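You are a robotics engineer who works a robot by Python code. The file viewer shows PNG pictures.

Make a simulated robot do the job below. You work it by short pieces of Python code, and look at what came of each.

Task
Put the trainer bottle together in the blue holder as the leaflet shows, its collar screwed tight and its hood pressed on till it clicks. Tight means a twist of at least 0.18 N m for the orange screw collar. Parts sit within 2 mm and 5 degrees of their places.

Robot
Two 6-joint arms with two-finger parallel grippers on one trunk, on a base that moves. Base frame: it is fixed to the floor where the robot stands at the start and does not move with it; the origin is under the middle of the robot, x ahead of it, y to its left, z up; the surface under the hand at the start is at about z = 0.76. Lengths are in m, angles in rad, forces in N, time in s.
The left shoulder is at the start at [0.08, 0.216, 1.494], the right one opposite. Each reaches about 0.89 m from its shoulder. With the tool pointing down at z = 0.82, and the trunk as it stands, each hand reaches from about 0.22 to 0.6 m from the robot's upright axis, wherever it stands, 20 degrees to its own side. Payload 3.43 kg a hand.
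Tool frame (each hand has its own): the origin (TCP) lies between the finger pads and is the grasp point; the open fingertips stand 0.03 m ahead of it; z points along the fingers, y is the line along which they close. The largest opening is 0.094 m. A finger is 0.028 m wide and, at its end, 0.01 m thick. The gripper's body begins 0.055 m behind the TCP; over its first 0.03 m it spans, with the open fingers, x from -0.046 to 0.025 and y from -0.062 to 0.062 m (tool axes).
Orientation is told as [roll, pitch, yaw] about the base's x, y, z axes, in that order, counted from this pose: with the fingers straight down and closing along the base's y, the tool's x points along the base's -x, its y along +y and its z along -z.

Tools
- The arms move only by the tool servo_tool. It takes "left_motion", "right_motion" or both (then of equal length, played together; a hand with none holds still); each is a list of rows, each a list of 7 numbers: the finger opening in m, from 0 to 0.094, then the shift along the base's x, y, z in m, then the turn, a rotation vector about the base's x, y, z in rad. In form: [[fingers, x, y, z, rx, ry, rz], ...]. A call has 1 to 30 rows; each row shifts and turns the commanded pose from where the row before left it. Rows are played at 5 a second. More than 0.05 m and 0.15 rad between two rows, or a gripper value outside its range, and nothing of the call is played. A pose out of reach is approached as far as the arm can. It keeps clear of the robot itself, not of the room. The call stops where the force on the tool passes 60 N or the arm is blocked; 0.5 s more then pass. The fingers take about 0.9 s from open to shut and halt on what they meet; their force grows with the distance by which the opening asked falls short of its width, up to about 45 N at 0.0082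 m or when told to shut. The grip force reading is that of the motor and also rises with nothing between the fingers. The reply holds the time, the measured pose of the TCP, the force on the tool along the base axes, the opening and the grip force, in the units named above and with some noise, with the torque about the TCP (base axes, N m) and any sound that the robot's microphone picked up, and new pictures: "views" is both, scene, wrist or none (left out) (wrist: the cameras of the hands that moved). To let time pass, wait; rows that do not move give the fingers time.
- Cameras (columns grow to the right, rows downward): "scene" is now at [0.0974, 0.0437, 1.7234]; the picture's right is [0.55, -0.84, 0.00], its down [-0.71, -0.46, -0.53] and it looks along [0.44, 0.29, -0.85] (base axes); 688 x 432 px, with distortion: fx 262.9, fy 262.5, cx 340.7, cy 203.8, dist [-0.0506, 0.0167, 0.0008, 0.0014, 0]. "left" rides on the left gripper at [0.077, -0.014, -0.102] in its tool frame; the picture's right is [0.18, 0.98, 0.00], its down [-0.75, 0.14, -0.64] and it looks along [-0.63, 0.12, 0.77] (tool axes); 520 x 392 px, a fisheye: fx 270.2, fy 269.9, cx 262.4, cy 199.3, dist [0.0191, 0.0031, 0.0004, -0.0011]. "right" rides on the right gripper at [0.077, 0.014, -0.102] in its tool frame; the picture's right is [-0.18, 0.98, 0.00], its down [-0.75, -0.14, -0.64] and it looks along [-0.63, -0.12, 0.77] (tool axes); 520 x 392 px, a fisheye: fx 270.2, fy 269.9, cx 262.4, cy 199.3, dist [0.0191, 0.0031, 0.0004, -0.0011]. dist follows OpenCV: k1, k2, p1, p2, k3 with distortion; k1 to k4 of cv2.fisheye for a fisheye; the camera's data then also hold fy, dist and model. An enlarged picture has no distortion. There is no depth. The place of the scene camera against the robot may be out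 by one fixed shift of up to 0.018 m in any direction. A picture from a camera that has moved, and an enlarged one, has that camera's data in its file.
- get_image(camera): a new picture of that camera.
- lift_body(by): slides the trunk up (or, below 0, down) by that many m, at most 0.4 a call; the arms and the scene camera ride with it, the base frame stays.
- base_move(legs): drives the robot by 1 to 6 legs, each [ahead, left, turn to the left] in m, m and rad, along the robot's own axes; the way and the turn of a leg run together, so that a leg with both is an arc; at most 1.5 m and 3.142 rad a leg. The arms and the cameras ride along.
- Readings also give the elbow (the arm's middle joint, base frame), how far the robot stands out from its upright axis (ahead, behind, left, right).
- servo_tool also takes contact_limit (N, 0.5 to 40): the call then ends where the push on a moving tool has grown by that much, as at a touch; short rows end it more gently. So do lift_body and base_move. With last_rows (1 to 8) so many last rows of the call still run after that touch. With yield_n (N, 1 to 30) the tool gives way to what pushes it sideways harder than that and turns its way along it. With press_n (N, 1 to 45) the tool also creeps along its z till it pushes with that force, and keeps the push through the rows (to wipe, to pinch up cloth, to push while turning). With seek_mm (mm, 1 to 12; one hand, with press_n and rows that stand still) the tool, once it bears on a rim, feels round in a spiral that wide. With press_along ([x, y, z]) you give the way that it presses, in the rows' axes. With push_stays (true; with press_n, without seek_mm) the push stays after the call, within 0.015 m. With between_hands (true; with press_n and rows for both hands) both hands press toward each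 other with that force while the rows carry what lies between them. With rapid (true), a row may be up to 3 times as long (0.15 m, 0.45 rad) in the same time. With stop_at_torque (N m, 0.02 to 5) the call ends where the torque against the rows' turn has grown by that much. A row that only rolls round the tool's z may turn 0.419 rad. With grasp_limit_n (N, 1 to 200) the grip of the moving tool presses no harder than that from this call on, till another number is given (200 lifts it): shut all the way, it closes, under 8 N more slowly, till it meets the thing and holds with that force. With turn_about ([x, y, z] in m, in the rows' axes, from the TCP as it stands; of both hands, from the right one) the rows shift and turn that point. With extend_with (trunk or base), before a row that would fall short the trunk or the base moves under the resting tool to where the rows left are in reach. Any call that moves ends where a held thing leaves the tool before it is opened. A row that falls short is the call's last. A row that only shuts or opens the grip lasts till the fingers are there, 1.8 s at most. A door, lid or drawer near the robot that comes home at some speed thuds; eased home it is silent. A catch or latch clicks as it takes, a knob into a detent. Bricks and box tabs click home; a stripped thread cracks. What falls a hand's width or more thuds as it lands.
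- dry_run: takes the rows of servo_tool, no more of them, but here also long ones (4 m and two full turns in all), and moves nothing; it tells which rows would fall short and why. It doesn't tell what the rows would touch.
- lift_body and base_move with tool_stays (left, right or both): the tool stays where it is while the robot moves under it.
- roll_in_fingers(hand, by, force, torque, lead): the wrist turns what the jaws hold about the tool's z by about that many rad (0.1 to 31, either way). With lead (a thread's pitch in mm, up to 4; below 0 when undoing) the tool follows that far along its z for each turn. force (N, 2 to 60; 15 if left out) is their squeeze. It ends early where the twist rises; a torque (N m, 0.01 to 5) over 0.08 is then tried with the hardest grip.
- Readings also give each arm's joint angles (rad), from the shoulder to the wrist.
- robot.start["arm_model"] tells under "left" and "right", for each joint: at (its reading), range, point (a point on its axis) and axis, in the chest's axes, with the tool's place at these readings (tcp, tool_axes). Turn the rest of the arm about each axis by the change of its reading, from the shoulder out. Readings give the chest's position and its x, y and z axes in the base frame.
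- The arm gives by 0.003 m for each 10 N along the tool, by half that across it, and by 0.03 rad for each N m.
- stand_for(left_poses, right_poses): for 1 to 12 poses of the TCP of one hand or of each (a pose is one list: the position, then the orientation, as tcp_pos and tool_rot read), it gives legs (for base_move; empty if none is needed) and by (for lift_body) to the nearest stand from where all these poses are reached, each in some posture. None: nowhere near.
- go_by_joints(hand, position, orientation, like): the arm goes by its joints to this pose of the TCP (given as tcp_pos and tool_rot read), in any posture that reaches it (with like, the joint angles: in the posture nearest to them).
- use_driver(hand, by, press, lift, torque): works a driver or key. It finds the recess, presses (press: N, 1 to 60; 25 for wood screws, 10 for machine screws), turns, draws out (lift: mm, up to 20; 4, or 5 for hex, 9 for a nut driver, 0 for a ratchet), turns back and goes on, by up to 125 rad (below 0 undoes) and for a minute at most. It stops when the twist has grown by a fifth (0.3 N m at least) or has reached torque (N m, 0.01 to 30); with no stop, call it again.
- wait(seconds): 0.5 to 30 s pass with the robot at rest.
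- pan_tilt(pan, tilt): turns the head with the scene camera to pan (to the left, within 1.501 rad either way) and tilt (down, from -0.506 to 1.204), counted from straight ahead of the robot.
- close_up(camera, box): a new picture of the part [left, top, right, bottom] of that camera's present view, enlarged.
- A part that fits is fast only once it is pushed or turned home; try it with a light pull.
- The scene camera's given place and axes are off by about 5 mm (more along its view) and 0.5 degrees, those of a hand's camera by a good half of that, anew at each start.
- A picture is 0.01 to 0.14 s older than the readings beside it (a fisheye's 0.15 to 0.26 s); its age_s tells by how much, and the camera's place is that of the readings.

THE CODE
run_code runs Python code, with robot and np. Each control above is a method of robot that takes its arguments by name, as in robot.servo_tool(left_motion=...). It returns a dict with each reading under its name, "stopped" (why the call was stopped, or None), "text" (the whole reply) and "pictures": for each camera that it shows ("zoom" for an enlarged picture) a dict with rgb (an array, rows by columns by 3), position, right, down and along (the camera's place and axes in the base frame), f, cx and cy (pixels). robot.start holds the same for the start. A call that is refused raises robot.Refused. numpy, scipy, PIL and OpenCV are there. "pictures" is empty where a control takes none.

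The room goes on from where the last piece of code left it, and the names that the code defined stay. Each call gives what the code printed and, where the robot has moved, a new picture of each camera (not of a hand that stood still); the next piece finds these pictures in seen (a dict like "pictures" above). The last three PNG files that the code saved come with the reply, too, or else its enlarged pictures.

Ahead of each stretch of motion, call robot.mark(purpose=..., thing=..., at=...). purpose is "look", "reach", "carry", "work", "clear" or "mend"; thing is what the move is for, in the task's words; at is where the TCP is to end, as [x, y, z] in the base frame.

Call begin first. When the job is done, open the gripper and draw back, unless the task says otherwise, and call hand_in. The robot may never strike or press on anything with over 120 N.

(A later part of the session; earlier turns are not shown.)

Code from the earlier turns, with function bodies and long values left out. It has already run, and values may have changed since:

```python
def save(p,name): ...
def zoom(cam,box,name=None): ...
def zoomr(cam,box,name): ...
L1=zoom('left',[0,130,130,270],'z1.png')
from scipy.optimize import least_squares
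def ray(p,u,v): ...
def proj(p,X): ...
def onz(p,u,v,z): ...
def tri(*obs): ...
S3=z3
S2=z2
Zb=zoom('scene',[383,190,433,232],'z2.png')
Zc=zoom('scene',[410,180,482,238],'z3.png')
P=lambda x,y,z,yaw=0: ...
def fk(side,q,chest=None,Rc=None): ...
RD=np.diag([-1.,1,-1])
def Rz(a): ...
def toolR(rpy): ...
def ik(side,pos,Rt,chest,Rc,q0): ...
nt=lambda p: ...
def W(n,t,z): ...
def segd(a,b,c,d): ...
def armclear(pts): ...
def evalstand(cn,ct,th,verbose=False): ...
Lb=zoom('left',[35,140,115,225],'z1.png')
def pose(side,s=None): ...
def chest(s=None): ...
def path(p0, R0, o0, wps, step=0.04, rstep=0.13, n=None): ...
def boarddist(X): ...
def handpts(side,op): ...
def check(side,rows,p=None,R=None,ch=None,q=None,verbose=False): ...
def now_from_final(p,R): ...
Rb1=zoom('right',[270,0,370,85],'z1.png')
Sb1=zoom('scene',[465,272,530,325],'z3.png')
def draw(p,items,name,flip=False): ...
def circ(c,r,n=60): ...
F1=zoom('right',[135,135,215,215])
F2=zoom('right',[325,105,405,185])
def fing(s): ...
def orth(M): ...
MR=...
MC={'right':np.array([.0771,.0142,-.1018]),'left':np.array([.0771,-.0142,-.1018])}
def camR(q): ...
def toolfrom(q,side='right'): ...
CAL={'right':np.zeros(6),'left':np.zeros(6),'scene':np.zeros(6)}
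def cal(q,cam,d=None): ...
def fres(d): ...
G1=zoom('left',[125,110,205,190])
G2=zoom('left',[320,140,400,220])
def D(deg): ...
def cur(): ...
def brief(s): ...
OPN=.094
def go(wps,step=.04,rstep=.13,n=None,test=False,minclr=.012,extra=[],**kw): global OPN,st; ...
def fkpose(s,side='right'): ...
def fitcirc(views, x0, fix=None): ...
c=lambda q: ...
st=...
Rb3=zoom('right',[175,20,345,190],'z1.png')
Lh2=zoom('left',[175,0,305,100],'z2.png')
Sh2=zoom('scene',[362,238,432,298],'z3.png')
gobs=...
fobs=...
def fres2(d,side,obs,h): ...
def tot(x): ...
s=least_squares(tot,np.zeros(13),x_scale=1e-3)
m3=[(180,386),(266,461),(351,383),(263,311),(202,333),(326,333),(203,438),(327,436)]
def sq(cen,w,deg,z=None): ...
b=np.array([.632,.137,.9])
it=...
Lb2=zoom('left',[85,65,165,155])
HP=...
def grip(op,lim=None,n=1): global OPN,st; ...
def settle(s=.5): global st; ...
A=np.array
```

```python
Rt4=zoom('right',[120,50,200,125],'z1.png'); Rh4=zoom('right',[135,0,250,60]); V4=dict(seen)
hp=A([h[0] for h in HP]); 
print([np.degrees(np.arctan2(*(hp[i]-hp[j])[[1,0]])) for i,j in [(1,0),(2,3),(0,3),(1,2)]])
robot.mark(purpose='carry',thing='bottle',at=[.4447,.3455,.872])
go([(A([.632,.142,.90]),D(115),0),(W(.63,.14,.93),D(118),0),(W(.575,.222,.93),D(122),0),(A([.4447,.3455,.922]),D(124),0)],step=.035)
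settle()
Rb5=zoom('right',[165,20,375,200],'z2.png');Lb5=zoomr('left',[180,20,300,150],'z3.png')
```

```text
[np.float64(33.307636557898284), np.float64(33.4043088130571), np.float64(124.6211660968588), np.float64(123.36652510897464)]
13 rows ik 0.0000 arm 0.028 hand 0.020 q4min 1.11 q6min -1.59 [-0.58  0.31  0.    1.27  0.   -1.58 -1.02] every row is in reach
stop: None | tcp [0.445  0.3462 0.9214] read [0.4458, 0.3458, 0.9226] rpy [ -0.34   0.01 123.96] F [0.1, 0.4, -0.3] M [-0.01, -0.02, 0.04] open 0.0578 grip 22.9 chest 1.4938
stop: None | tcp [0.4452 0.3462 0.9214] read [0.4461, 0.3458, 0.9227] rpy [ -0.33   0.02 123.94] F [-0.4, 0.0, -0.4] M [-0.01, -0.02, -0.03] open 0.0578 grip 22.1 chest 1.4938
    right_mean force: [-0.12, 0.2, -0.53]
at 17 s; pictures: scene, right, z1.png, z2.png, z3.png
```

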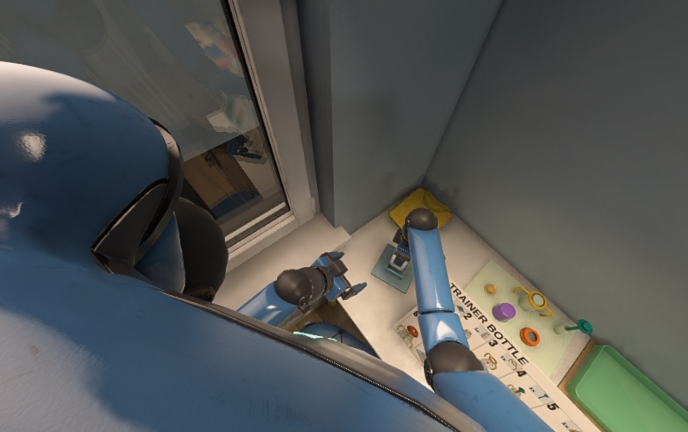

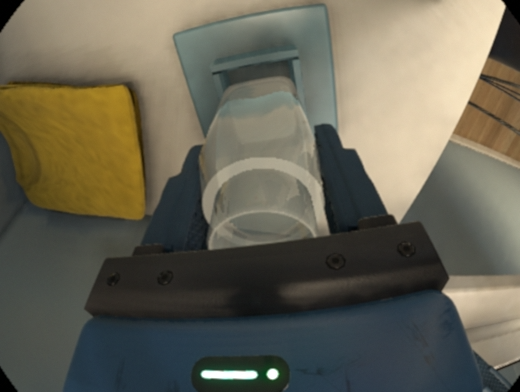

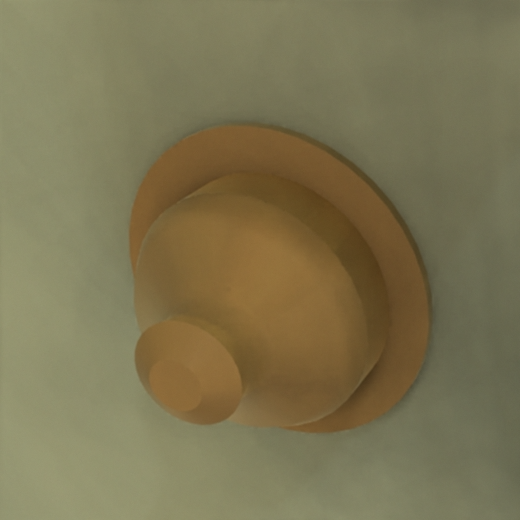

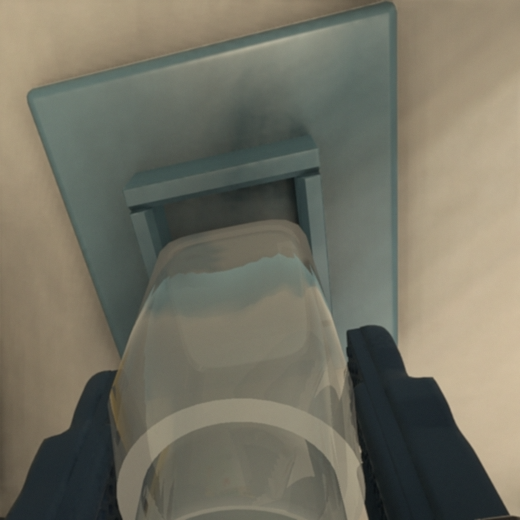

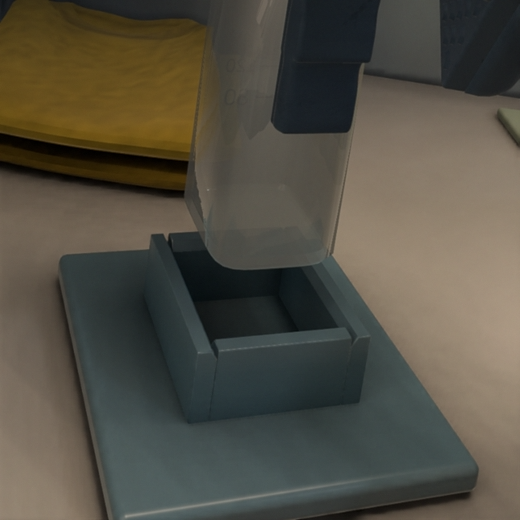

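```python
fl=lambda u,v:(519-u,519-v)
Sp1=zoom('scene',[478,275,558,325]);Sp2=zoom('scene',[512,305,600,355]); V5=dict(seen)
l=lambda q:cal(q,'left')
p,R=toolfrom(Rb5)
c1=tri((c(Rb5),319,147),(l(Lb5),*fl(370,335)));c2=tri((c(Rb5),125,191),(l(Lh2),226,437));print(c1,c2)
print('plate',tri((c(Rb5),311,137),(l(Lb5),*fl(361,401))))
zt=(c1[0][2]+c2[0][2])/2
q=A([onz(l(Lb5),*fl(*uv),zt) for uv in [(198,352),(151,235),(370,335)]]);print(q,np.linalg.norm(q[0]-q[1]),np.linalg.norm(q[0]-q[2]),(q[1]+q[2])/2)
e=A([onz(c(Rb5),*uv,zt) for uv in [(319,147),(125,191)]]);d=e[1]-e[0];print(e,np.linalg.norm(d),np.degrees(np.arctan2(d[1],d[0])),e.mean(0)+Rz(np.pi/2)@d/2)
def tl(pts): return [p+R@A(v) for v in pts]
H0=A([.4447,.3455,zt])
it=[(sq(H0,.072,33.8),(255,0,0),True),(tl([(a*.029,b_*.029,.098) for a,b_ in [(1,1),(1,-1),(-1,-1),(-1,1)]]),(0,255,255),True),(tl([(-.014,.039,0),(-.014,.039,.03),(.014,.039,.03),(.014,.039,0)]),(255,255,0),False)]
draw(c(Rb5),it,'z1.png');draw(l(Lb5),it,'z2.png',True);save(Sp2,'z3.png')
```

```text
(array([0.4397, 0.2926, 0.8029]), [0.0003, 0.0003]) (array([0.4983, 0.3327, 0.8028]), [0.0002, 0.0002])
plate (array([0.4393, 0.2924, 0.7742]), [0.0005, 0.0005])
[[0.3996 0.3522 0.8028]
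 [0.4576 0.3918 0.8028]
 [0.4397 0.2929 0.8028]] 0.07026168335228355 0.07157713168030087 [0.4487 0.3424 0.8028]
[[0.4396 0.2923 0.8028]
 [0.4983 0.3328 0.8028]] 0.07133179423959002 34.67056931801007 [0.4487 0.3419 0.8028]
at 17 s; pictures: z1.png, z2.png, z3.png
```

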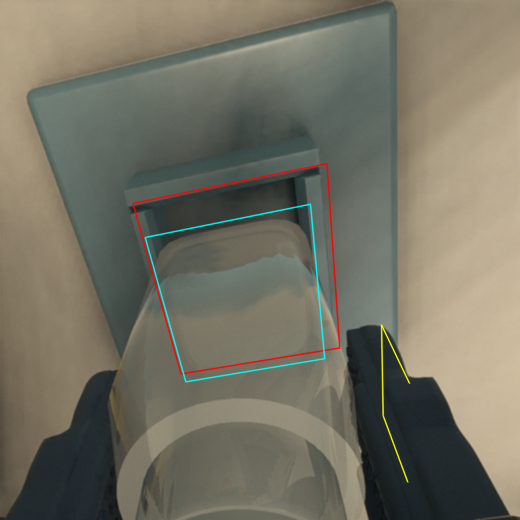

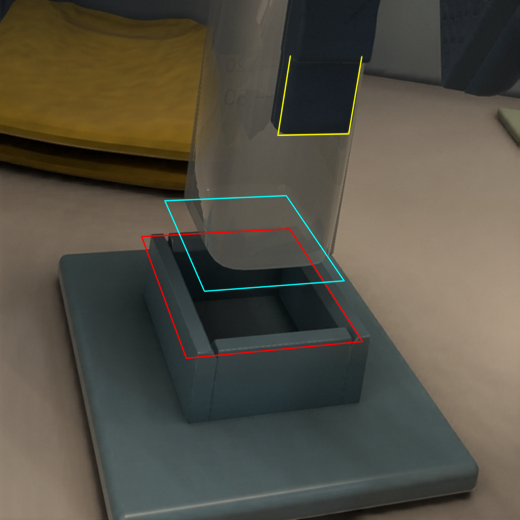

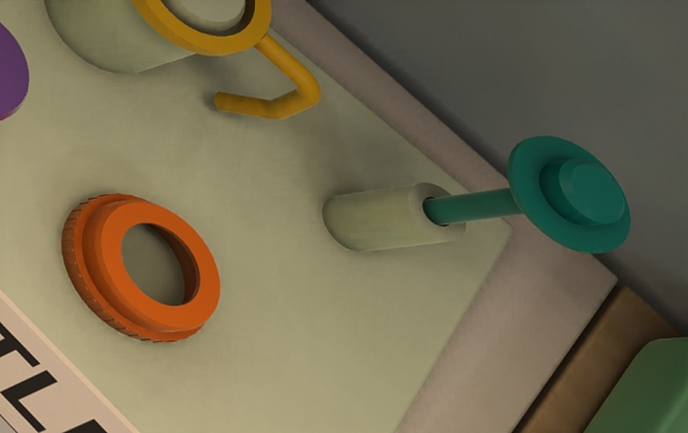

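```python
HC=A([.4487,.3421])
robot.mark(purpose='carry',thing='bottle',at=[.4479,.3433,.872])
go([(A([.4479,.3433,.909]),D(124.4),0),(A([.4479,.3433,.867]),D(124.4),0)],step=.005,contact_limit=5)
settle()
Lb6=zoomr('left',[180,20,300,150],'z1.png')
```

```text
14 rows ik 0.0000 arm 0.062 hand 0.018 q4min 1.04 q6min -1.57 [-0.57  0.35  0.    1.04  0.   -1.39 -1.03] every row is in reach
stop: None | tcp [0.4474 0.3445 0.8686] read [0.4479, 0.3455, 0.8678] rpy [ -0.21   0.28 124.5 ] F [3.7, 1.1, 0.5] M [0.06, -0.19, -0.01] open 0.0578 grip 22.3 chest 1.4944
stop: None | tcp [0.4474 0.3445 0.8685] read [0.4479, 0.3456, 0.8677] rpy [ -0.21   0.31 124.5 ] F [4.0, 1.1, 0.1] M [0.0, -0.18, -0.04] open 0.0578 grip 22.1 chest 1.4944
    right_mean force: [2.89, 0.93, 0.37]
at 21 s; pictures: scene, right, z1.png
```

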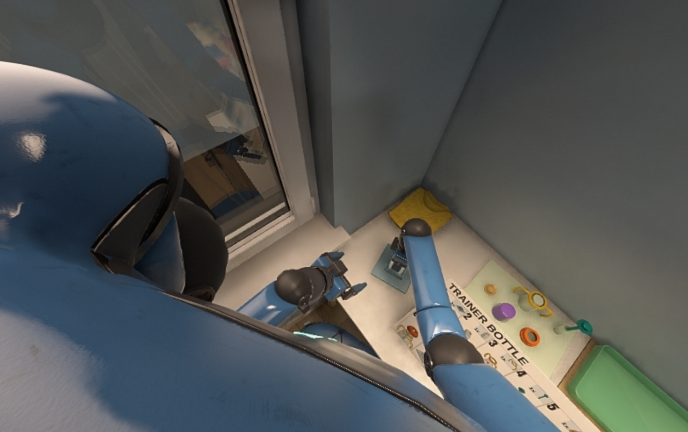

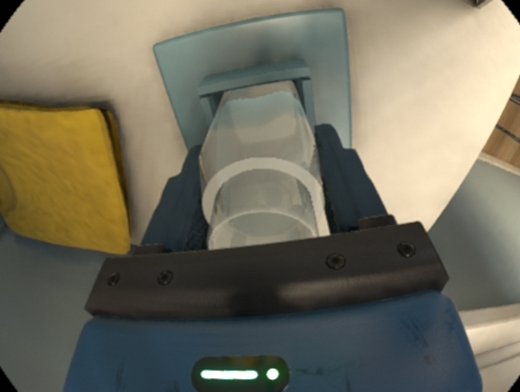

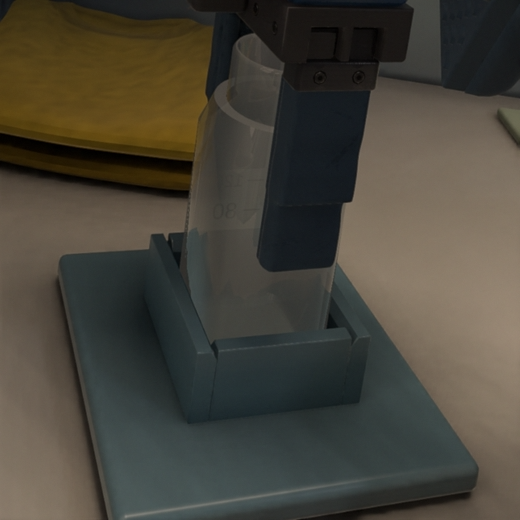

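```python
def rel(rows,**kw):
    global st,OPN
    st=robot.servo_tool(right_motion=[[float(x) for x in r] for r in rows],**kw); OPN=rows[-1][0]; brief(st)
rel([[0,.0005,0,-.001,0,0,0]]*2+[[0,0,0,-.001,0,0,0]]*5,contact_limit=4)
settle()
Lb6=zoomr('left',[180,20,300,150],'z1.png')
```

```text
stop: stopped in row 3 (right hand): the force on the tool changed by as much as was asked; the commanded pose now lies on the row's line, as far along as the tool got | tcp [0.4461 0.3447 0.8674] read [0.4484, 0.3456, 0.8674] rpy [  0.14   0.16 124.54] F [0.8, 0.3, 0.8] M [0.05, 0.01, -0.02] open 0.0578 grip 22.3 chest 1.4938
    stopped in row 3 (right hand): the force on the tool changed by as much as was asked; the commanded pose now lies on the row's line, as far along as the tool got
stop: None | tcp [0.4461 0.3447 0.8674] read [0.4484, 0.3456, 0.8674] rpy [  0.16   0.15 124.55] F [1.0, -0.3, 1.0] M [0.03, 0.03, 0.02] open 0.0578 grip 22.7 chest 1.4939
    right_mean force: [0.24, 0.1, 1.18]
at 23 s; pictures: scene, z1.png
```

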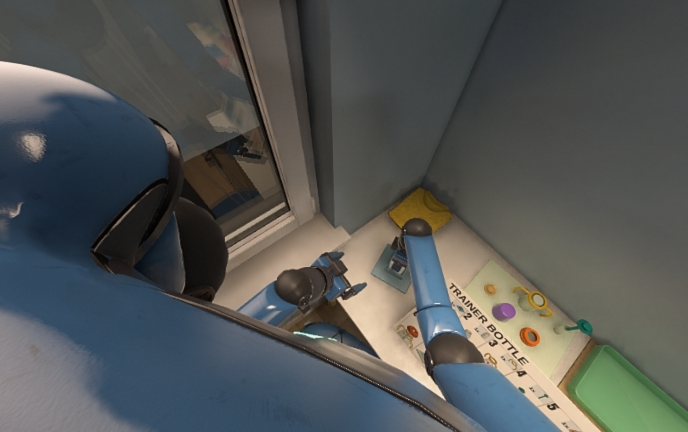

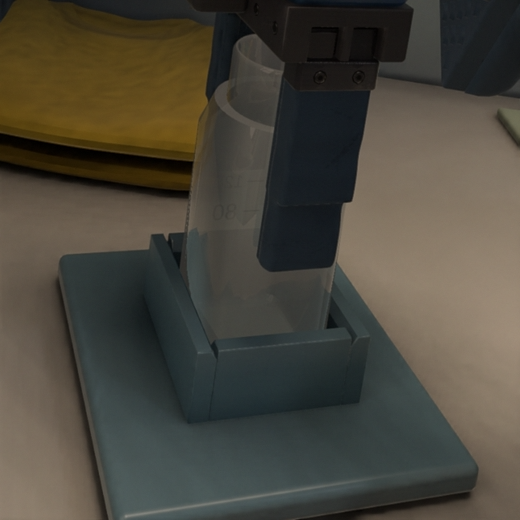

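```python
save(Sp1,'z1.png'); save(Rh4,'z2.png')
ZT=.8028
hc=sq([.4487,.3421,ZT],.0712,34.4)  # (+,+),(-,+),(-,-),(+,-)
sobs=[(Sh2,hc[1],(252,213)),(Sh2,hc[0],(316,97)),(Sh2,hc[3],(443,166)),(Sh2,hc[2],(384,288)),
      (S3,hc[0],(243,155)),(S3,hc[3],(364,154)),(S3,hc[2],(365,265)),(S3,hc[1],(238,265))]
t4=[(130,235),(232,126),(430,310),(325,432),(160,160),(340,162),(405,390)]
t3=[(1,148),(46,103),(113,178),(72,227)]
for z in (.767,.770,.773): print('teat flange',fitcirc([(c(Rt4),t4)],(.71,.13,.77,.02),{2:z}),fitcirc([(c(Rb3),t3)],(.71,.13,.77,.02),{2:z}))
print('teat tip',tri((c(Rt4),176,386),(c(Rb3),33,192),(l(Lb),376,379)))
print('mat corner',tri((l(Lb2),321,97),(l(L1),424,116),(c(Rb1),402,362)))
print('mat corner2',tri((l(Lb2),513,357),(c(V4['right']),81,163)))
for q,X,uv in sobs: print(proj(q,X)[0]-uv, q['f'])
```

```text
teat flange (array([0.7152, 0.1334, 0.767 , 0.0208]), 0.15) (array([0.714 , 0.1335, 0.767 , 0.0207]), 0.03)
teat flange (array([0.7142, 0.1323, 0.77  , 0.0205]), 0.15) (array([0.7133, 0.1327, 0.77  , 0.0204]), 0.03)
teat flange (array([0.7133, 0.1312, 0.773 , 0.0202]), 0.15) (array([0.7126, 0.1319, 0.773 , 0.0202]), 0.03)
teat tip (array([0.7137, 0.1327, 0.8074]), [0.0012, 0.0013, 0.0003])
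mat corner (array([0.5899, 0.1601, 0.7615]), [0.0017, 0.0017, 0.0011])
mat corner2 (array([0.7981, 0.2231, 0.7631]), [0.0009, 0.0009])
[13.5904  9.8709] 1867.6
[ 9.8962 10.8013] 1867.6
[10.3992 10.6145] 1867.6
[12.269   8.5225] 1867.6
[13.3506 15.0301] 1744.1
[11.5589 13.5246] 1744.1
[12.0046 11.589 ] 1744.1
[15.3472 14.2844] 1744.1
at 23 s; pictures: z1.png, z2.png
```

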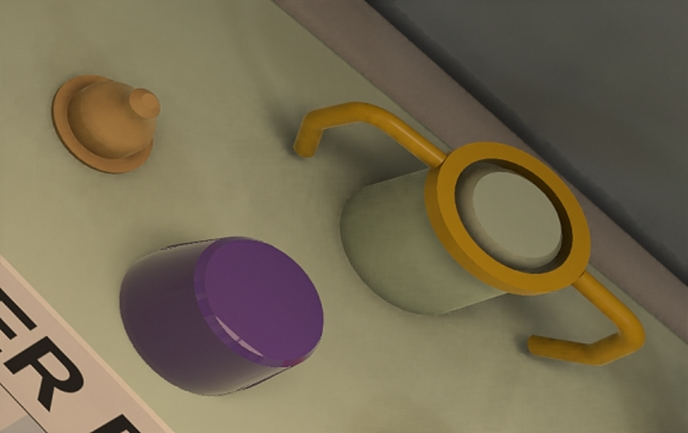

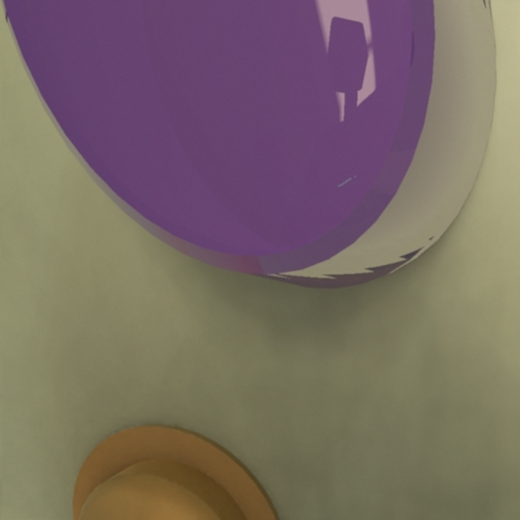

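```python
sobs+= [(Sp1,A([.7137,.1325,.8074]),(145,102)),(Zb,A([.7137,.1325,.8074]),(299,132)),(S2,A([.7981,.2231,.7635]),(92,87))]
sres=lambda d:np.concatenate([(proj(cal(q,'scene',d),X)[0]-uv)*1800/q['f'] for q,X,uv in sobs])
s=least_squares(lambda d:np.r_[sres(d)/2,d[:3]/.008,d[3:]/.006],np.zeros(6),x_scale=1e-3);print(s.x,sres(s.x).round(1));CAL['scene']=s.x
sc=lambda q:cal(q,'scene')
print('peg',tri((sc(Sp1),518,214),(sc(Zc),259,110),(l(L1),287,358)))
rg=[(438,190),(485,142),(591,243),(545,292),(458,247),(568,188)]
for z in (.83,.835,.84): print('ring',fitcirc([(sc(Sp1),rg)],(.8,.04,.84,.025),{2:z}),fitcirc([(sc(Zc),[(202,108),(250,71),(310,117),(262,154)])],(.8,.04,.84,.025),{2:z}),fitcirc([(l(L1),[(247,350),(280,330),(328,365),(300,381)])],(.8,.04,.84,.025),{2:z}))
print('ring inner',fitcirc([(sc(Sp1),[(455,197),(492,160),(573,238),(537,274)])],(.8,.04,.84,.025),{2:.836}))
for q,a_,b_ in [(Sp1,(441,160),(582,280)),(Sp1,(362,112),(632,335)),(Zc,(160,97),(348,143))]:
    e=[onz(sc(q),*uv,.833) for uv in (a_,b_)]; print('handle dir',np.degrees(np.arctan2(*(e[0]-e[1])[[1,0]])),np.linalg.norm(e[0]-e[1]))
print('straw knob',tri((sc(Sp2),597,192),(sc(Zc),522,104),(l(L1),90,430)))
print('straw disc',tri((sc(Sp2),570,194),(sc(Zc),514,115),(l(L1),103,419)))
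print('sleeve top',tri((sc(Sp2),438,211),(sc(Zc),462,181),(l(L1),180,352)))
print('disc r',fitcirc([(sc(Sp2),[(510,166),(549,136),(631,221),(590,253)])],(.8,.04,.84,.025),{2:.885}))
print('collar top',tri((sc(Sp2),160,264),(sc(Zc),326,323),(l(L1),180,244)))
print('collar r',fitcirc([(sc(Sp2),[(102,240),(140,202),(220,287),(183,326)])],(.8,.04,.84,.025),{2:.785}),fitcirc([(sc(Sp2),[(122,248),(147,223),(199,280),(174,305)])],(.8,.04,.84,.025),{2:.785}))
for z in (.81,.82):print('hood',fitcirc([(sc(Sp1),[(205,275),(243,237),(324,317),(285,357)])],(.8,.04,.84,.025),{2:z}))
print('hood base',fitcirc([(sc(Sp1),[(120,297),(135,260),(140,355),(175,386),(218,396)])],(.7,.06,.84,.025),{2:.766}),fitcirc([(c(Rh4),[(497,50),(475,175),(420,252),(335,288)])],(.7,.06,.84,.025),{2:.766}))
```

```text
[ 0.0055  0.0036  0.0088 -0.0047  0.0007 -0.0063] [ 0.9 -0.3 -1.1  0.3 -0.3  1.2 -0.  -0.4  0.9  0.6  0.1 -0.2 -0.5 -1.4
  1.9  0.5  0.9  0.3 -1.9 -1.2 -1.3  0.6]
peg (array([0.7976, 0.0397, 0.8374]), [0.0005, 0.0005, 0.001])
ring (array([0.8015, 0.039 , 0.83  , 0.0283]), 0.3) (array([0.8019, 0.041 , 0.83  , 0.0283]), 0.96) (array([0.8038, 0.0325, 0.83  , 0.0327]), 2.39)
ring (array([0.7977, 0.0397, 0.835 , 0.0281]), 0.3) (array([0.7979, 0.041 , 0.835 , 0.0281]), 0.95) (array([0.7967, 0.0385, 0.835 , 0.0321]), 2.35)
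ring (array([0.7939, 0.0403, 0.84  , 0.028 ]), 0.3) (array([0.794, 0.041, 0.84 , 0.028]), 0.95) (array([0.7895, 0.0446, 0.84  , 0.0316]), 2.31)
ring inner (array([0.7971, 0.0397, 0.836 , 0.0214]), 0.1)
handle dir 105.7461079815609 0.05856929946898688
handle dir 107.14419048576129 0.1110020903489186
handle dir 106.2976677324624 0.10149059130442864
straw knob (array([ 0.8294, -0.0705,  0.8973]), [0.0009, 0.0011, 0.0004])
straw disc (array([ 0.8287, -0.0701,  0.8874]), [0.0001, 0.0008, 0.0008])
sleeve top (array([ 0.8299, -0.07  ,  0.8195]), [0.0002, 0.0002, 0.0003])
disc r (array([ 0.8308, -0.0705,  0.885 ,  0.0208]), 0.18)
collar top (array([ 0.7271, -0.0436,  0.7902]), [0.0003, 0.0003, 0.0])
collar r (array([ 0.7313, -0.0444,  0.785 ,  0.0235]), 0.02) (array([ 0.7311, -0.0445,  0.785 ,  0.0155]), 0.11)
hood (array([0.7027, 0.0543, 0.81  , 0.0223]), 0.05)
hood (array([0.6964, 0.0554, 0.82  , 0.0221]), 0.05)
hood base (array([0.6959, 0.0545, 0.766 , 0.0286]), 0.15) (array([0.6975, 0.0529, 0.766 , 0.0314]), 0.09)
at 23 s; pictures: none, as the robot has not moved
```

```python
def cur():
    q=robot.get_image(camera='right')['pictures']['right']; p1,R1=toolfrom(q); p2,R2=pose('right')
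    return (p1+p2)/2,orth(R1+R2)
def lift(by,**kw):
    global st
    st=robot.lift_body(by=by,**kw); brief(st)
robot.mark(purpose='clear',thing='bottle',at=[.448,.344,.955])
grip(.076)
robot.mark(purpose='reach',thing='handle ring',at=[.7975,.04,.856])
go([(A([.448,.345,.95]),D(124.4),.076),(W(.58,.232,.975),D(121),.076),(W(.665,.13,.975),D(116),.076),(A([.7975,.04,.965]),D(106.3),.076)])
lift(-.065)
settle()
Rr1=zoom('right',[175,30,345,200],'z1.png');Lb7=zoomr('left',[190,50,280,140],'z2.png');Sb7=zoom('scene',[372,238,422,285],'z3.png')
```

```text
stop: None | tcp [0.4474 0.3434 0.8667] read [0.4475, 0.3437, 0.8674] rpy [  0.09   0.13 124.42] F [-0.1, 1.0, 0.6] M [-0.01, -0.01, -0.01] open 0.0756 grip 0.2 chest 1.4939
    right_mean force: [0.22, 0.02, 0.33]
19 rows ik 0.0000 arm 0.072 hand 0.018 q4min 0.91 q6min -1.70 [ 0.36  0.62  0.    0.91 -0.   -1.53 -1.64] every row is in reach
stop: None | tcp [0.7986 0.0387 0.9649] read [0.7991, 0.0388, 0.9648] rpy [  0.3   -0.26 106.47] F [0.6, 0.7, 0.5] M [-0.01, -0.01, 0.01] open 0.0756 grip 0.1 chest 1.4939
stop: None | tcp [0.7975 0.0387 0.9003] read [0.7987, 0.0381, 0.8998] rpy [  0.18  -0.26 106.43] F [-0.4, 0.2, -1.3] M [0.01, 0.02, -0.02] open 0.0756 grip 0.1 chest 1.429
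stop: None | tcp [0.7976 0.0388 0.9   ] read [0.7989, 0.0381, 0.8995] rpy [  0.25  -0.26 106.43] F [-0.1, 0.1, -1.0] M [-0.03, 0.01, 0.03] open 0.0756 grip 0.0 chest 1.429
    right_mean force: [-0.52, -0.2, -0.38]
at 30 s; pictures: scene, right, left, z1.png, z2.png, z3.png
```

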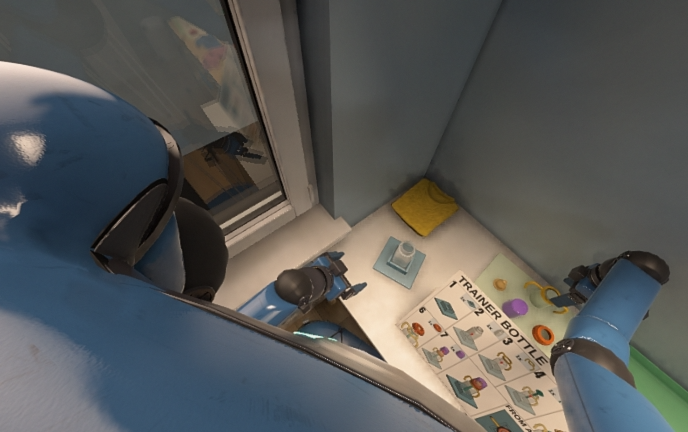

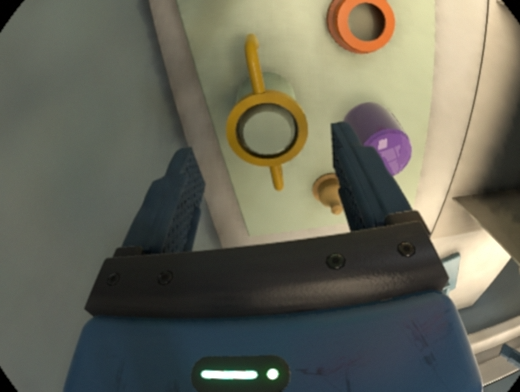

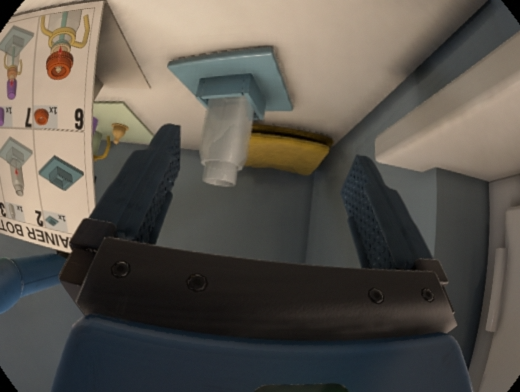

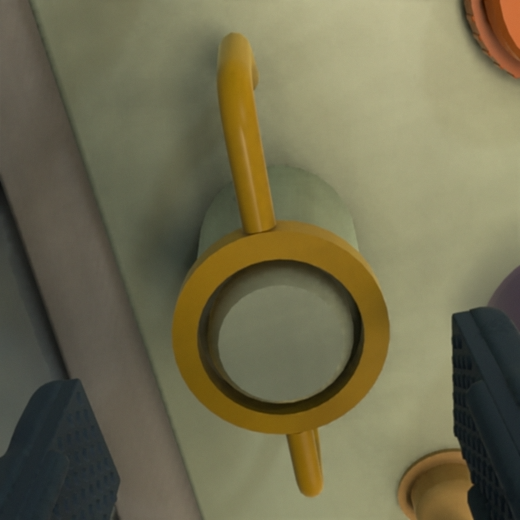

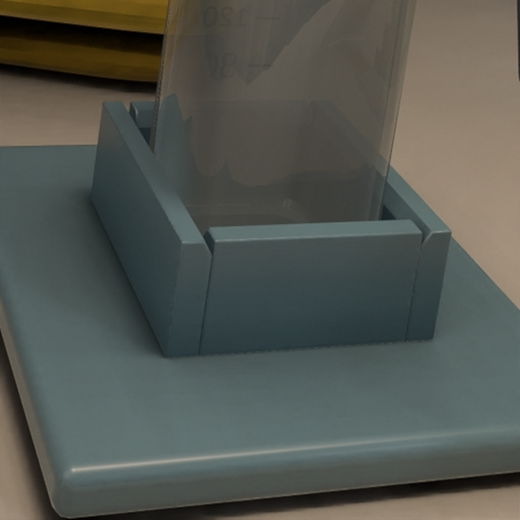

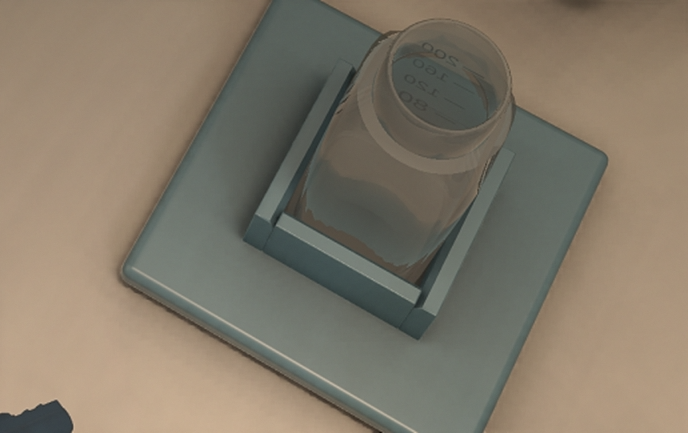

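```python
ro=[(172,335),(390,328),(282,434),(204,404),(358,402)]
ri=[(198,336),(365,333),(281,259),(282,414)]
print(fitcirc([(c(Rr1),ro),(sc(Sp1),rg)],(.8,.04,.84,.025)))
print(fitcirc([(c(Rr1),ri),(sc(Sp1),[(455,197),(492,160),(573,238),(537,274)])],(.8,.04,.84,.025)))
for z in (.833,.836,.839):print(fitcirc([(c(Rr1),ro)],(.8,.04,.84,.025),{2:z}),fitcirc([(c(Rr1),ri)],(.8,.04,.84,.025),{2:z}))
print('post base',fitcirc([(c(Rr1),[(203,218),(225,183),(280,165),(325,181),(351,215)])],(.8,.04,.84,.025),{2:.766}))
e=[onz(c(Rr1),*uv,.832) for uv in [(309,485),(235,75)]]; print('handle dir',np.degrees(np.arctan2(*(e[0]-e[1])[[1,0]])))
print('tool',toolfrom(Rr1)[0],cur()[0])
Rc1=zoom('right',[320,0,405,60],'z1.png');Rh1=zoom('right',[335,95,420,180],'z2.png');Lb8=zoomr('left',[190,135,260,200],'z3.png')
```

```text
(array([0.7939, 0.0398, 0.8396, 0.0277]), 0.52)
(array([0.7937, 0.0399, 0.8398, 0.0212]), 0.38)
(array([0.7931, 0.0427, 0.833 , 0.0286]), 0.14) (array([0.7929, 0.0427, 0.833 , 0.022 ]), 0.02)
(array([0.7933, 0.0412, 0.836 , 0.0281]), 0.14) (array([0.7932, 0.0413, 0.836 , 0.0216]), 0.02)
(array([0.7935, 0.0398, 0.839 , 0.0276]), 0.13) (array([0.7934, 0.0398, 0.839 , 0.0212]), 0.02)
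post base (array([0.7934, 0.0421, 0.766 , 0.0266]), 0.2)
handle dir 106.1524329120015
tool [0.7964 0.0395 0.9006] [0.7976 0.0388 0.9   ]
at 30 s; pictures: z1.png, z2.png, z3.png
```

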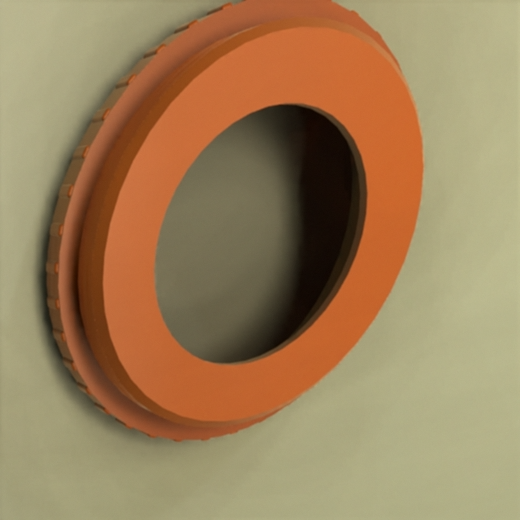

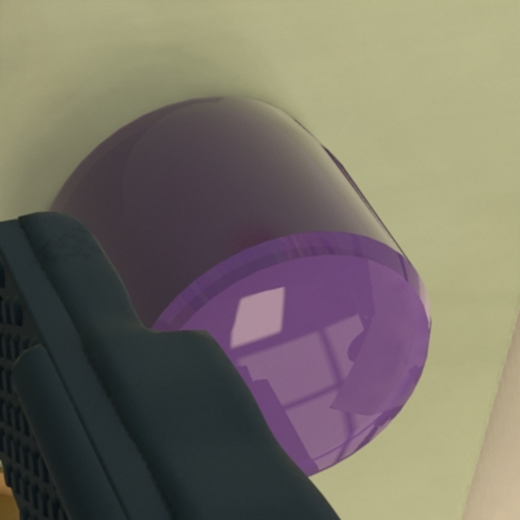

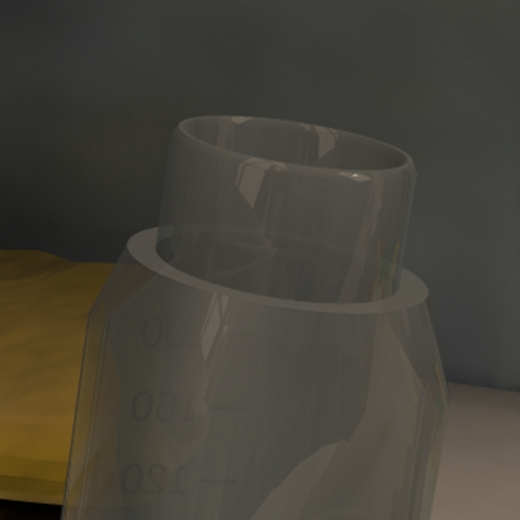

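```python
mo_l=[fl(*x) for x in [(175,129),(240,115),(330,127),(416,165),(355,178),(250,164)]]
mo_s=[(386,72),(443,18),(512,85),(455,136)]
print('mouth',fitcirc([(l(Lb8),mo_l),(sc(Sb7),mo_s)],(.448,.342,.905,.02)))
print('mouth c',tri((l(Lb8),*fl(295.5,147)),(sc(Sb7),449,77)))
sh_l=[fl(*x) for x in [(127,242),(160,273),(250,302),(350,313),(410,307),(428,292)]]
for z in (.882,.885,.888): print('shoulder',fitcirc([(l(Lb8),sh_l)],(.448,.342,.885,.025),{2:z}))
p,R=cur()
go([(p+[-.0029,.001,-.0415],D(106.2),.07)],step=.015)
grip(0,20); settle()
Rr2=zoom('right',[180,60,360,240],'z1.png')
```

```text
mouth (array([0.4494, 0.3421, 0.9054, 0.0217]), 1.15)
mouth c (array([0.4496, 0.3419, 0.9051]), [0.0004, 0.0004])
shoulder (array([0.4565, 0.3428, 0.882 , 0.0265]), 0.19)
shoulder (array([0.4449, 0.3412, 0.885 , 0.0256]), 0.18)
shoulder (array([0.4333, 0.3396, 0.888 , 0.0247]), 0.17)
4 rows ik 0.0000 arm 0.046 hand 0.204 q4min 0.71 q6min -1.50 [ 0.36  0.66  0.    0.71 -0.   -1.37 -1.64] every row is in reach
stop: None | tcp [0.7943 0.0395 0.8588] read [0.7945, 0.0396, 0.8586] rpy [  0.13  -0.08 106.45] F [-0.6, -0.4, 0.7] M [0.0, -0.03, -0.02] open 0.0698 grip 0.2 chest 1.429
stop: None | tcp [0.7941 0.0393 0.8587] read [0.7943, 0.0391, 0.8585] rpy [ -0.18   0.25 105.88] F [0.2, -0.3, 0.3] M [0.02, -0.06, -0.01] open 0.0552 grip 16.4 chest 1.429
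    right_mean force: [0.21, 0.13, 0.14]
stop: None | tcp [0.794  0.0395 0.8591] read [0.7942, 0.0396, 0.8592] rpy [ -0.19   0.25 105.88] F [0.4, 0.3, 0.4] M [-0.02, -0.02, -0.03] open 0.0552 grip 16.7 chest 1.429
    right_mean force: [-0.17, 0.2, 0.51]
at 33 s; pictures: scene, right, z1.png
```

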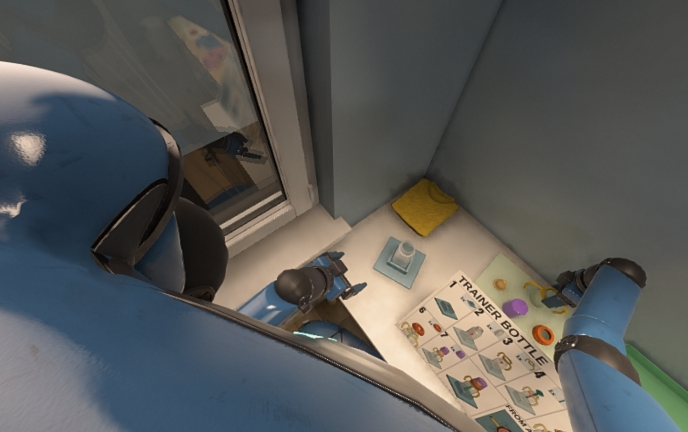

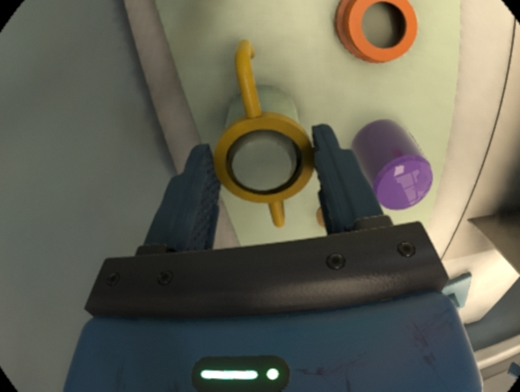

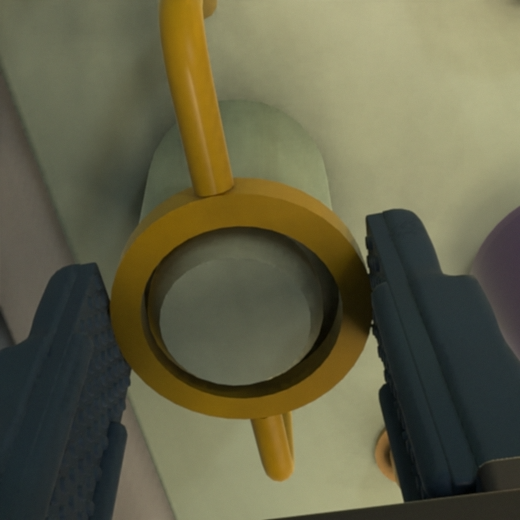

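```python
def tf(q):
    # picture in a tool-fixed frame: TCP at the origin, axes as the base's at yaw 0
    o=dict(q); Rc=RD@MR['right']; o.update(position=RD@MC['right'],right=Rc[:,0],down=Rc[:,1],along=Rc[:,2]); return cal(o,'right')
ro2=[(110,308),(371,304),(243,418),(148,386),(335,382)];ri2=[(141,310),(341,307),(240,226),(243,398)]
print(fitcirc([(tf(Rr2),ro2)],(0,0,-.02,.028),{3:.028}),fitcirc([(tf(Rr2),ri2)],(0,0,-.02,.028),{3:.0215}))
e=[onz(tf(Rr2),*uv,-.025) for uv in [(279,468),(184,20)]]; print('handle dir',np.degrees(np.arctan2(*(e[0]-e[1])[[1,0]])))
Rc2=zoom('right',[325,0,428,70]);Rh2=zoom('right',[340,110,445,215])
robot.mark(purpose='carry',thing='handle ring',at=[.449,.342,.912])
go([(A([.794,.04,.925]),D(106.2),0),(W(.665,.13,.965),D(115),0),(W(.58,.245,.965),D(122),0),(A([.449,.342,.945]),D(124.4),0)])
settle()
Rr3=zoom('right',[180,60,360,240],'z1.png');Lr3=zoomr('left',[170,135,270,235],'z2.png')
```

```text
(array([ 0.0017, -0.0002, -0.0232,  0.028 ]), 0.09) (array([ 0.0013,  0.0001, -0.0224,  0.0215]), 0.09)
handle dir 0.26105070602971975
20 rows ik 0.0000 arm 0.037 hand 0.023 q4min 0.84 q6min -1.86 [-0.57  0.31  0.    1.54  0.   -1.86 -1.04] every row is in reach
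stop: None | tcp [0.4498 0.3403 0.9449] read [0.4506, 0.3407, 0.9444] rpy [  0.06  -0.37 124.51] F [0.0, 0.3, 0.4] M [0.03, -0.03, 0.03] open 0.0552 grip 16.6 chest 1.429
stop: None | tcp [0.4501 0.3407 0.9446] read [0.4509, 0.3411, 0.944] rpy [  0.09  -0.35 124.5 ] F [-0.9, -0.1, -0.9] M [0.0, 0.01, -0.05] open 0.0552 grip 17.0 chest 1.429
    right_mean force: [-0.2, 0.27, -0.3]
at 38 s; pictures: scene, right, z1.png, z2.png
```

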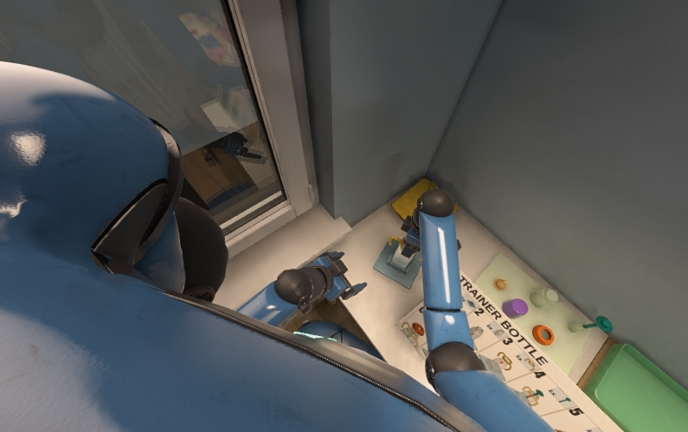

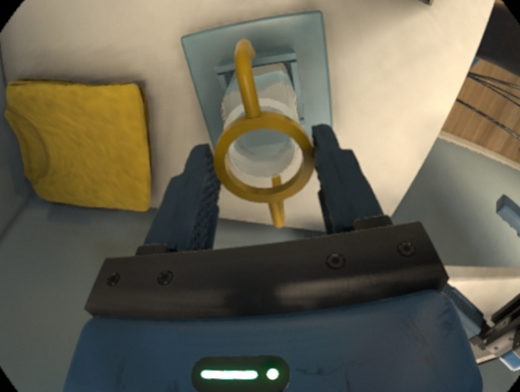

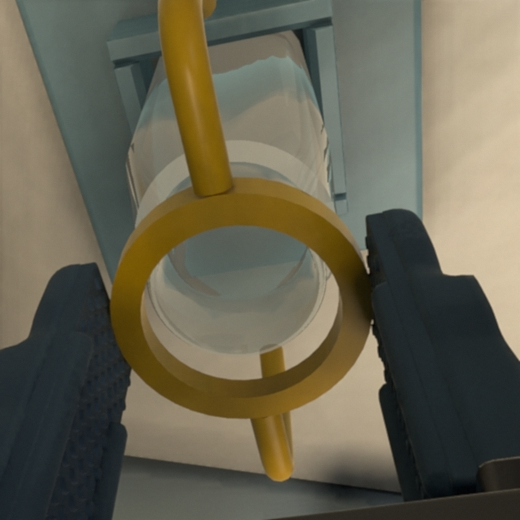

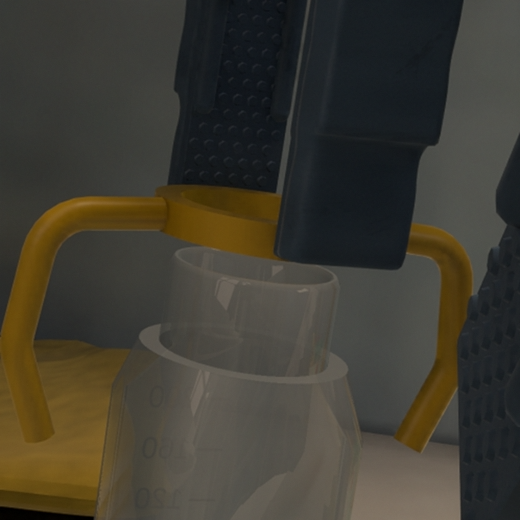

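```python
mo=[(149,290),(245,353),(327,272),(190,339),(300,331)]
for z in (-.037,-.039,-.041): print(fitcirc([(tf(Rr3),mo)],(0,0,-.04,.02),{2:z}))
U=A([np.cos(np.radians(124.4)),np.sin(np.radians(124.4)),0]); Vv=Rz(np.pi/2)@U   # tf x and y in base at this yaw
BM=A([.4493,.342,.905])
def side(q,u,v,off=0):
    # point on the upright plane through the bottle axis: (along U, z)
    o,d=ray(l(q),*fl(u,v)); t=((BM-o)@Vv+off)/(d@Vv); X=o+t*d; return A([(X-BM)@U,X[2]])
print('mouth',side(Lr3,257,267),'shoulder',side(Lr3,243.5,353))
for a_,b_ in [((37,440),(410,446)),((17,340),(455,365)),((85,213),(425,241))]:
    print(side(Lr3,*a_),side(Lr3,*b_),(side(Lr3,*a_)+side(Lr3,*b_))/2)
print('ring left edge',side(Lr3,155,191),side(Lr3,167,213))
print('finger',side(Lr3,279,258,.038),side(Lr3,405,268,.038))
p,R=cur(); print((p-BM)@U,(p-BM)@Vv)
```

```text
(array([-0.0005, -0.0003, -0.037 ,  0.0206]), 0.23)
(array([ 0.0006, -0.0005, -0.039 ,  0.0209]), 0.23)
(array([ 0.0018, -0.0007, -0.041 ,  0.0212]), 0.23)
mouth [-0.0011  0.9054] shoulder [-0.001   0.8832]
[0.0501 0.8591] [-0.0532  0.8599] [-0.0016  0.8595]
[0.0583 0.8839] [-0.0625  0.8825] [-0.0021  0.8832]
[0.0455 0.9157] [-0.0472  0.9151] [-0.0008  0.9154]
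ring left edge [0.0286 0.9223] [0.0248 0.9172]
finger [0.0132 0.9158] [-0.0181  0.9155]
-0.0015508483289192983 8.98995616085472e-05
at 38 s; pictures: none, as the robot has not moved
```

```python
p,R=cur(); t=p-.0004*U-.0005*Vv
go([(t-[0,0,.007],D(124.3),0),(t-[0,0,.034],D(124.3),0)],step=.004,contact_limit=4)
settle()
Rr4=zoom('right',[180,60,360,240],'z1.png');Lr4=zoomr('left',[170,115,270,215],'z2.png')
```

```text
11 rows ik 0.0000 arm 0.063 hand 0.015 q4min 1.45 q6min -1.85 [-0.56  0.3   0.    1.45  0.   -1.75 -1.04] every row is in reach
stop: stopped in row 11 (right hand): the force on the tool changed by as much as was asked; the commanded pose now lies on the row's line, as far along as the tool got | tcp [0.451  0.3425 0.915 ] read [0.4511, 0.3426, 0.915] rpy [  0.01   0.07 124.52] F [-0.3, -0.3, 0.2] M [-0.02, 0.03, 0.02] open 0.0552 grip 16.3 chest 1.4289
    stopped in row 11 (right hand): the force on the tool changed by as much as was asked; the commanded pose now lies on the row's line, as far along as the tool got
stop: None | tcp [0.451  0.3425 0.915 ] read [0.4511, 0.3426, 0.915] rpy [ -0.06   0.07 124.52] F [0.0, 0.0, 1.1] M [-0.01, 0.04, 0.0] open 0.0552 grip 15.6 chest 1.429
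    right_mean force: [0.17, -0.19, 0.51]
at 41 s; pictures: scene, right, z1.png, z2.png
```

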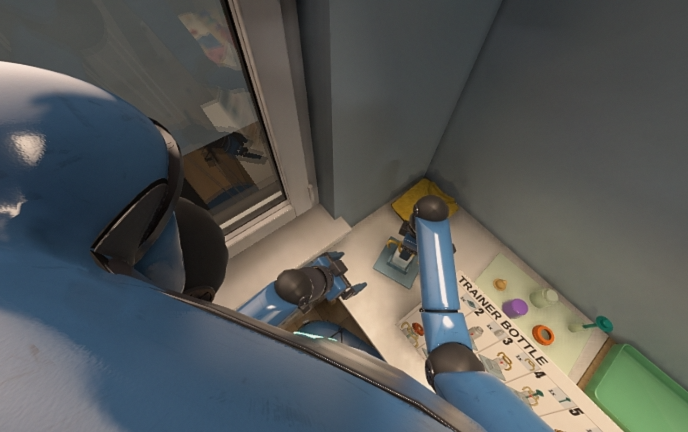

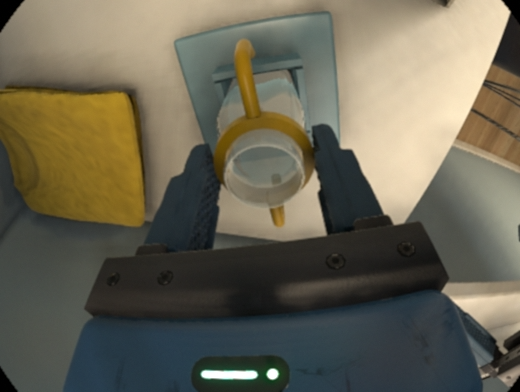

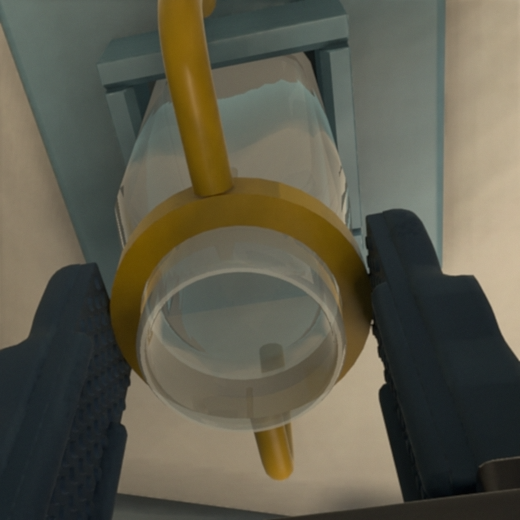

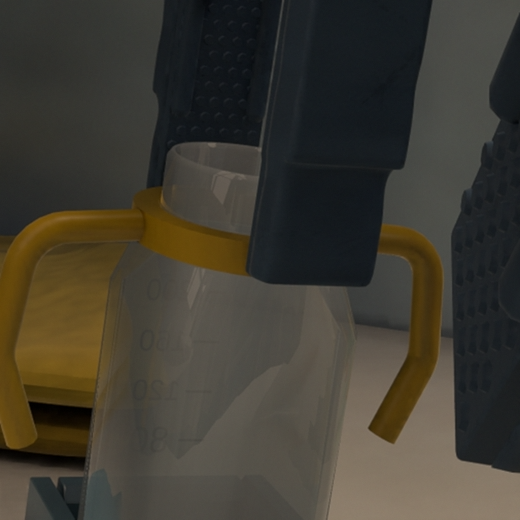

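```python
robot.mark(purpose='clear',thing='handle ring',at=[.451,.343,.96])
grip(.068)
robot.mark(purpose='reach',thing='straw',at=[.826,-.069,.921])
go([(A([.451,.343,.957]),D(124.4),.068),(W(.58,.235,.98),D(121),.062),(W(.67,.125,.98),D(116),.05),(A([.815,-.045,.975]),D(104),.045),(A([.826,-.069,.953]),D(103),.045)])
settle()
Rs1=zoom('right',[195,60,335,200],'z1.png');Ls1=zoomr('left',[170,115,270,215],'z2.png');Ss1=zoom('scene',[372,228,432,280],'z3.png')
```

```text
stop: None | tcp [0.4511 0.3425 0.9147] read [0.4512, 0.3427, 0.9147] rpy [  0.01   0.08 124.52] F [0.3, -0.3, 1.3] M [-0.01, 0.0, -0.02] open 0.0679 grip 0.0 chest 1.4289
    right_mean force: [-0.22, -0.02, 0.4]
21 rows ik 0.0000 arm 0.040 hand 0.021 q4min 0.99 q6min -1.91 [ 0.55  0.67  0.    0.99  0.   -1.66 -1.78] every row is in reach
stop: None | tcp [ 0.8243 -0.068   0.9545] read [0.8244, -0.0678, 0.9548] rpy [  0.17  -0.04 103.02] F [0.2, -0.2, -0.1] M [0.03, 0.02, 0.03] open 0.045 grip 0.2 chest 1.429
stop: None | tcp [ 0.8248 -0.0677  0.9542] read [0.8243, -0.0674, 0.9545] rpy [ -0.07   0.08 103.01] F [-0.4, 0.9, 0.2] M [0.01, 0.0, 0.01] open 0.045 grip 0.1 chest 1.4289
    right_mean force: [0.38, -0.44, -0.13]
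at 47 s; pictures: scene, right, z1.png, z2.png, z3.png
```

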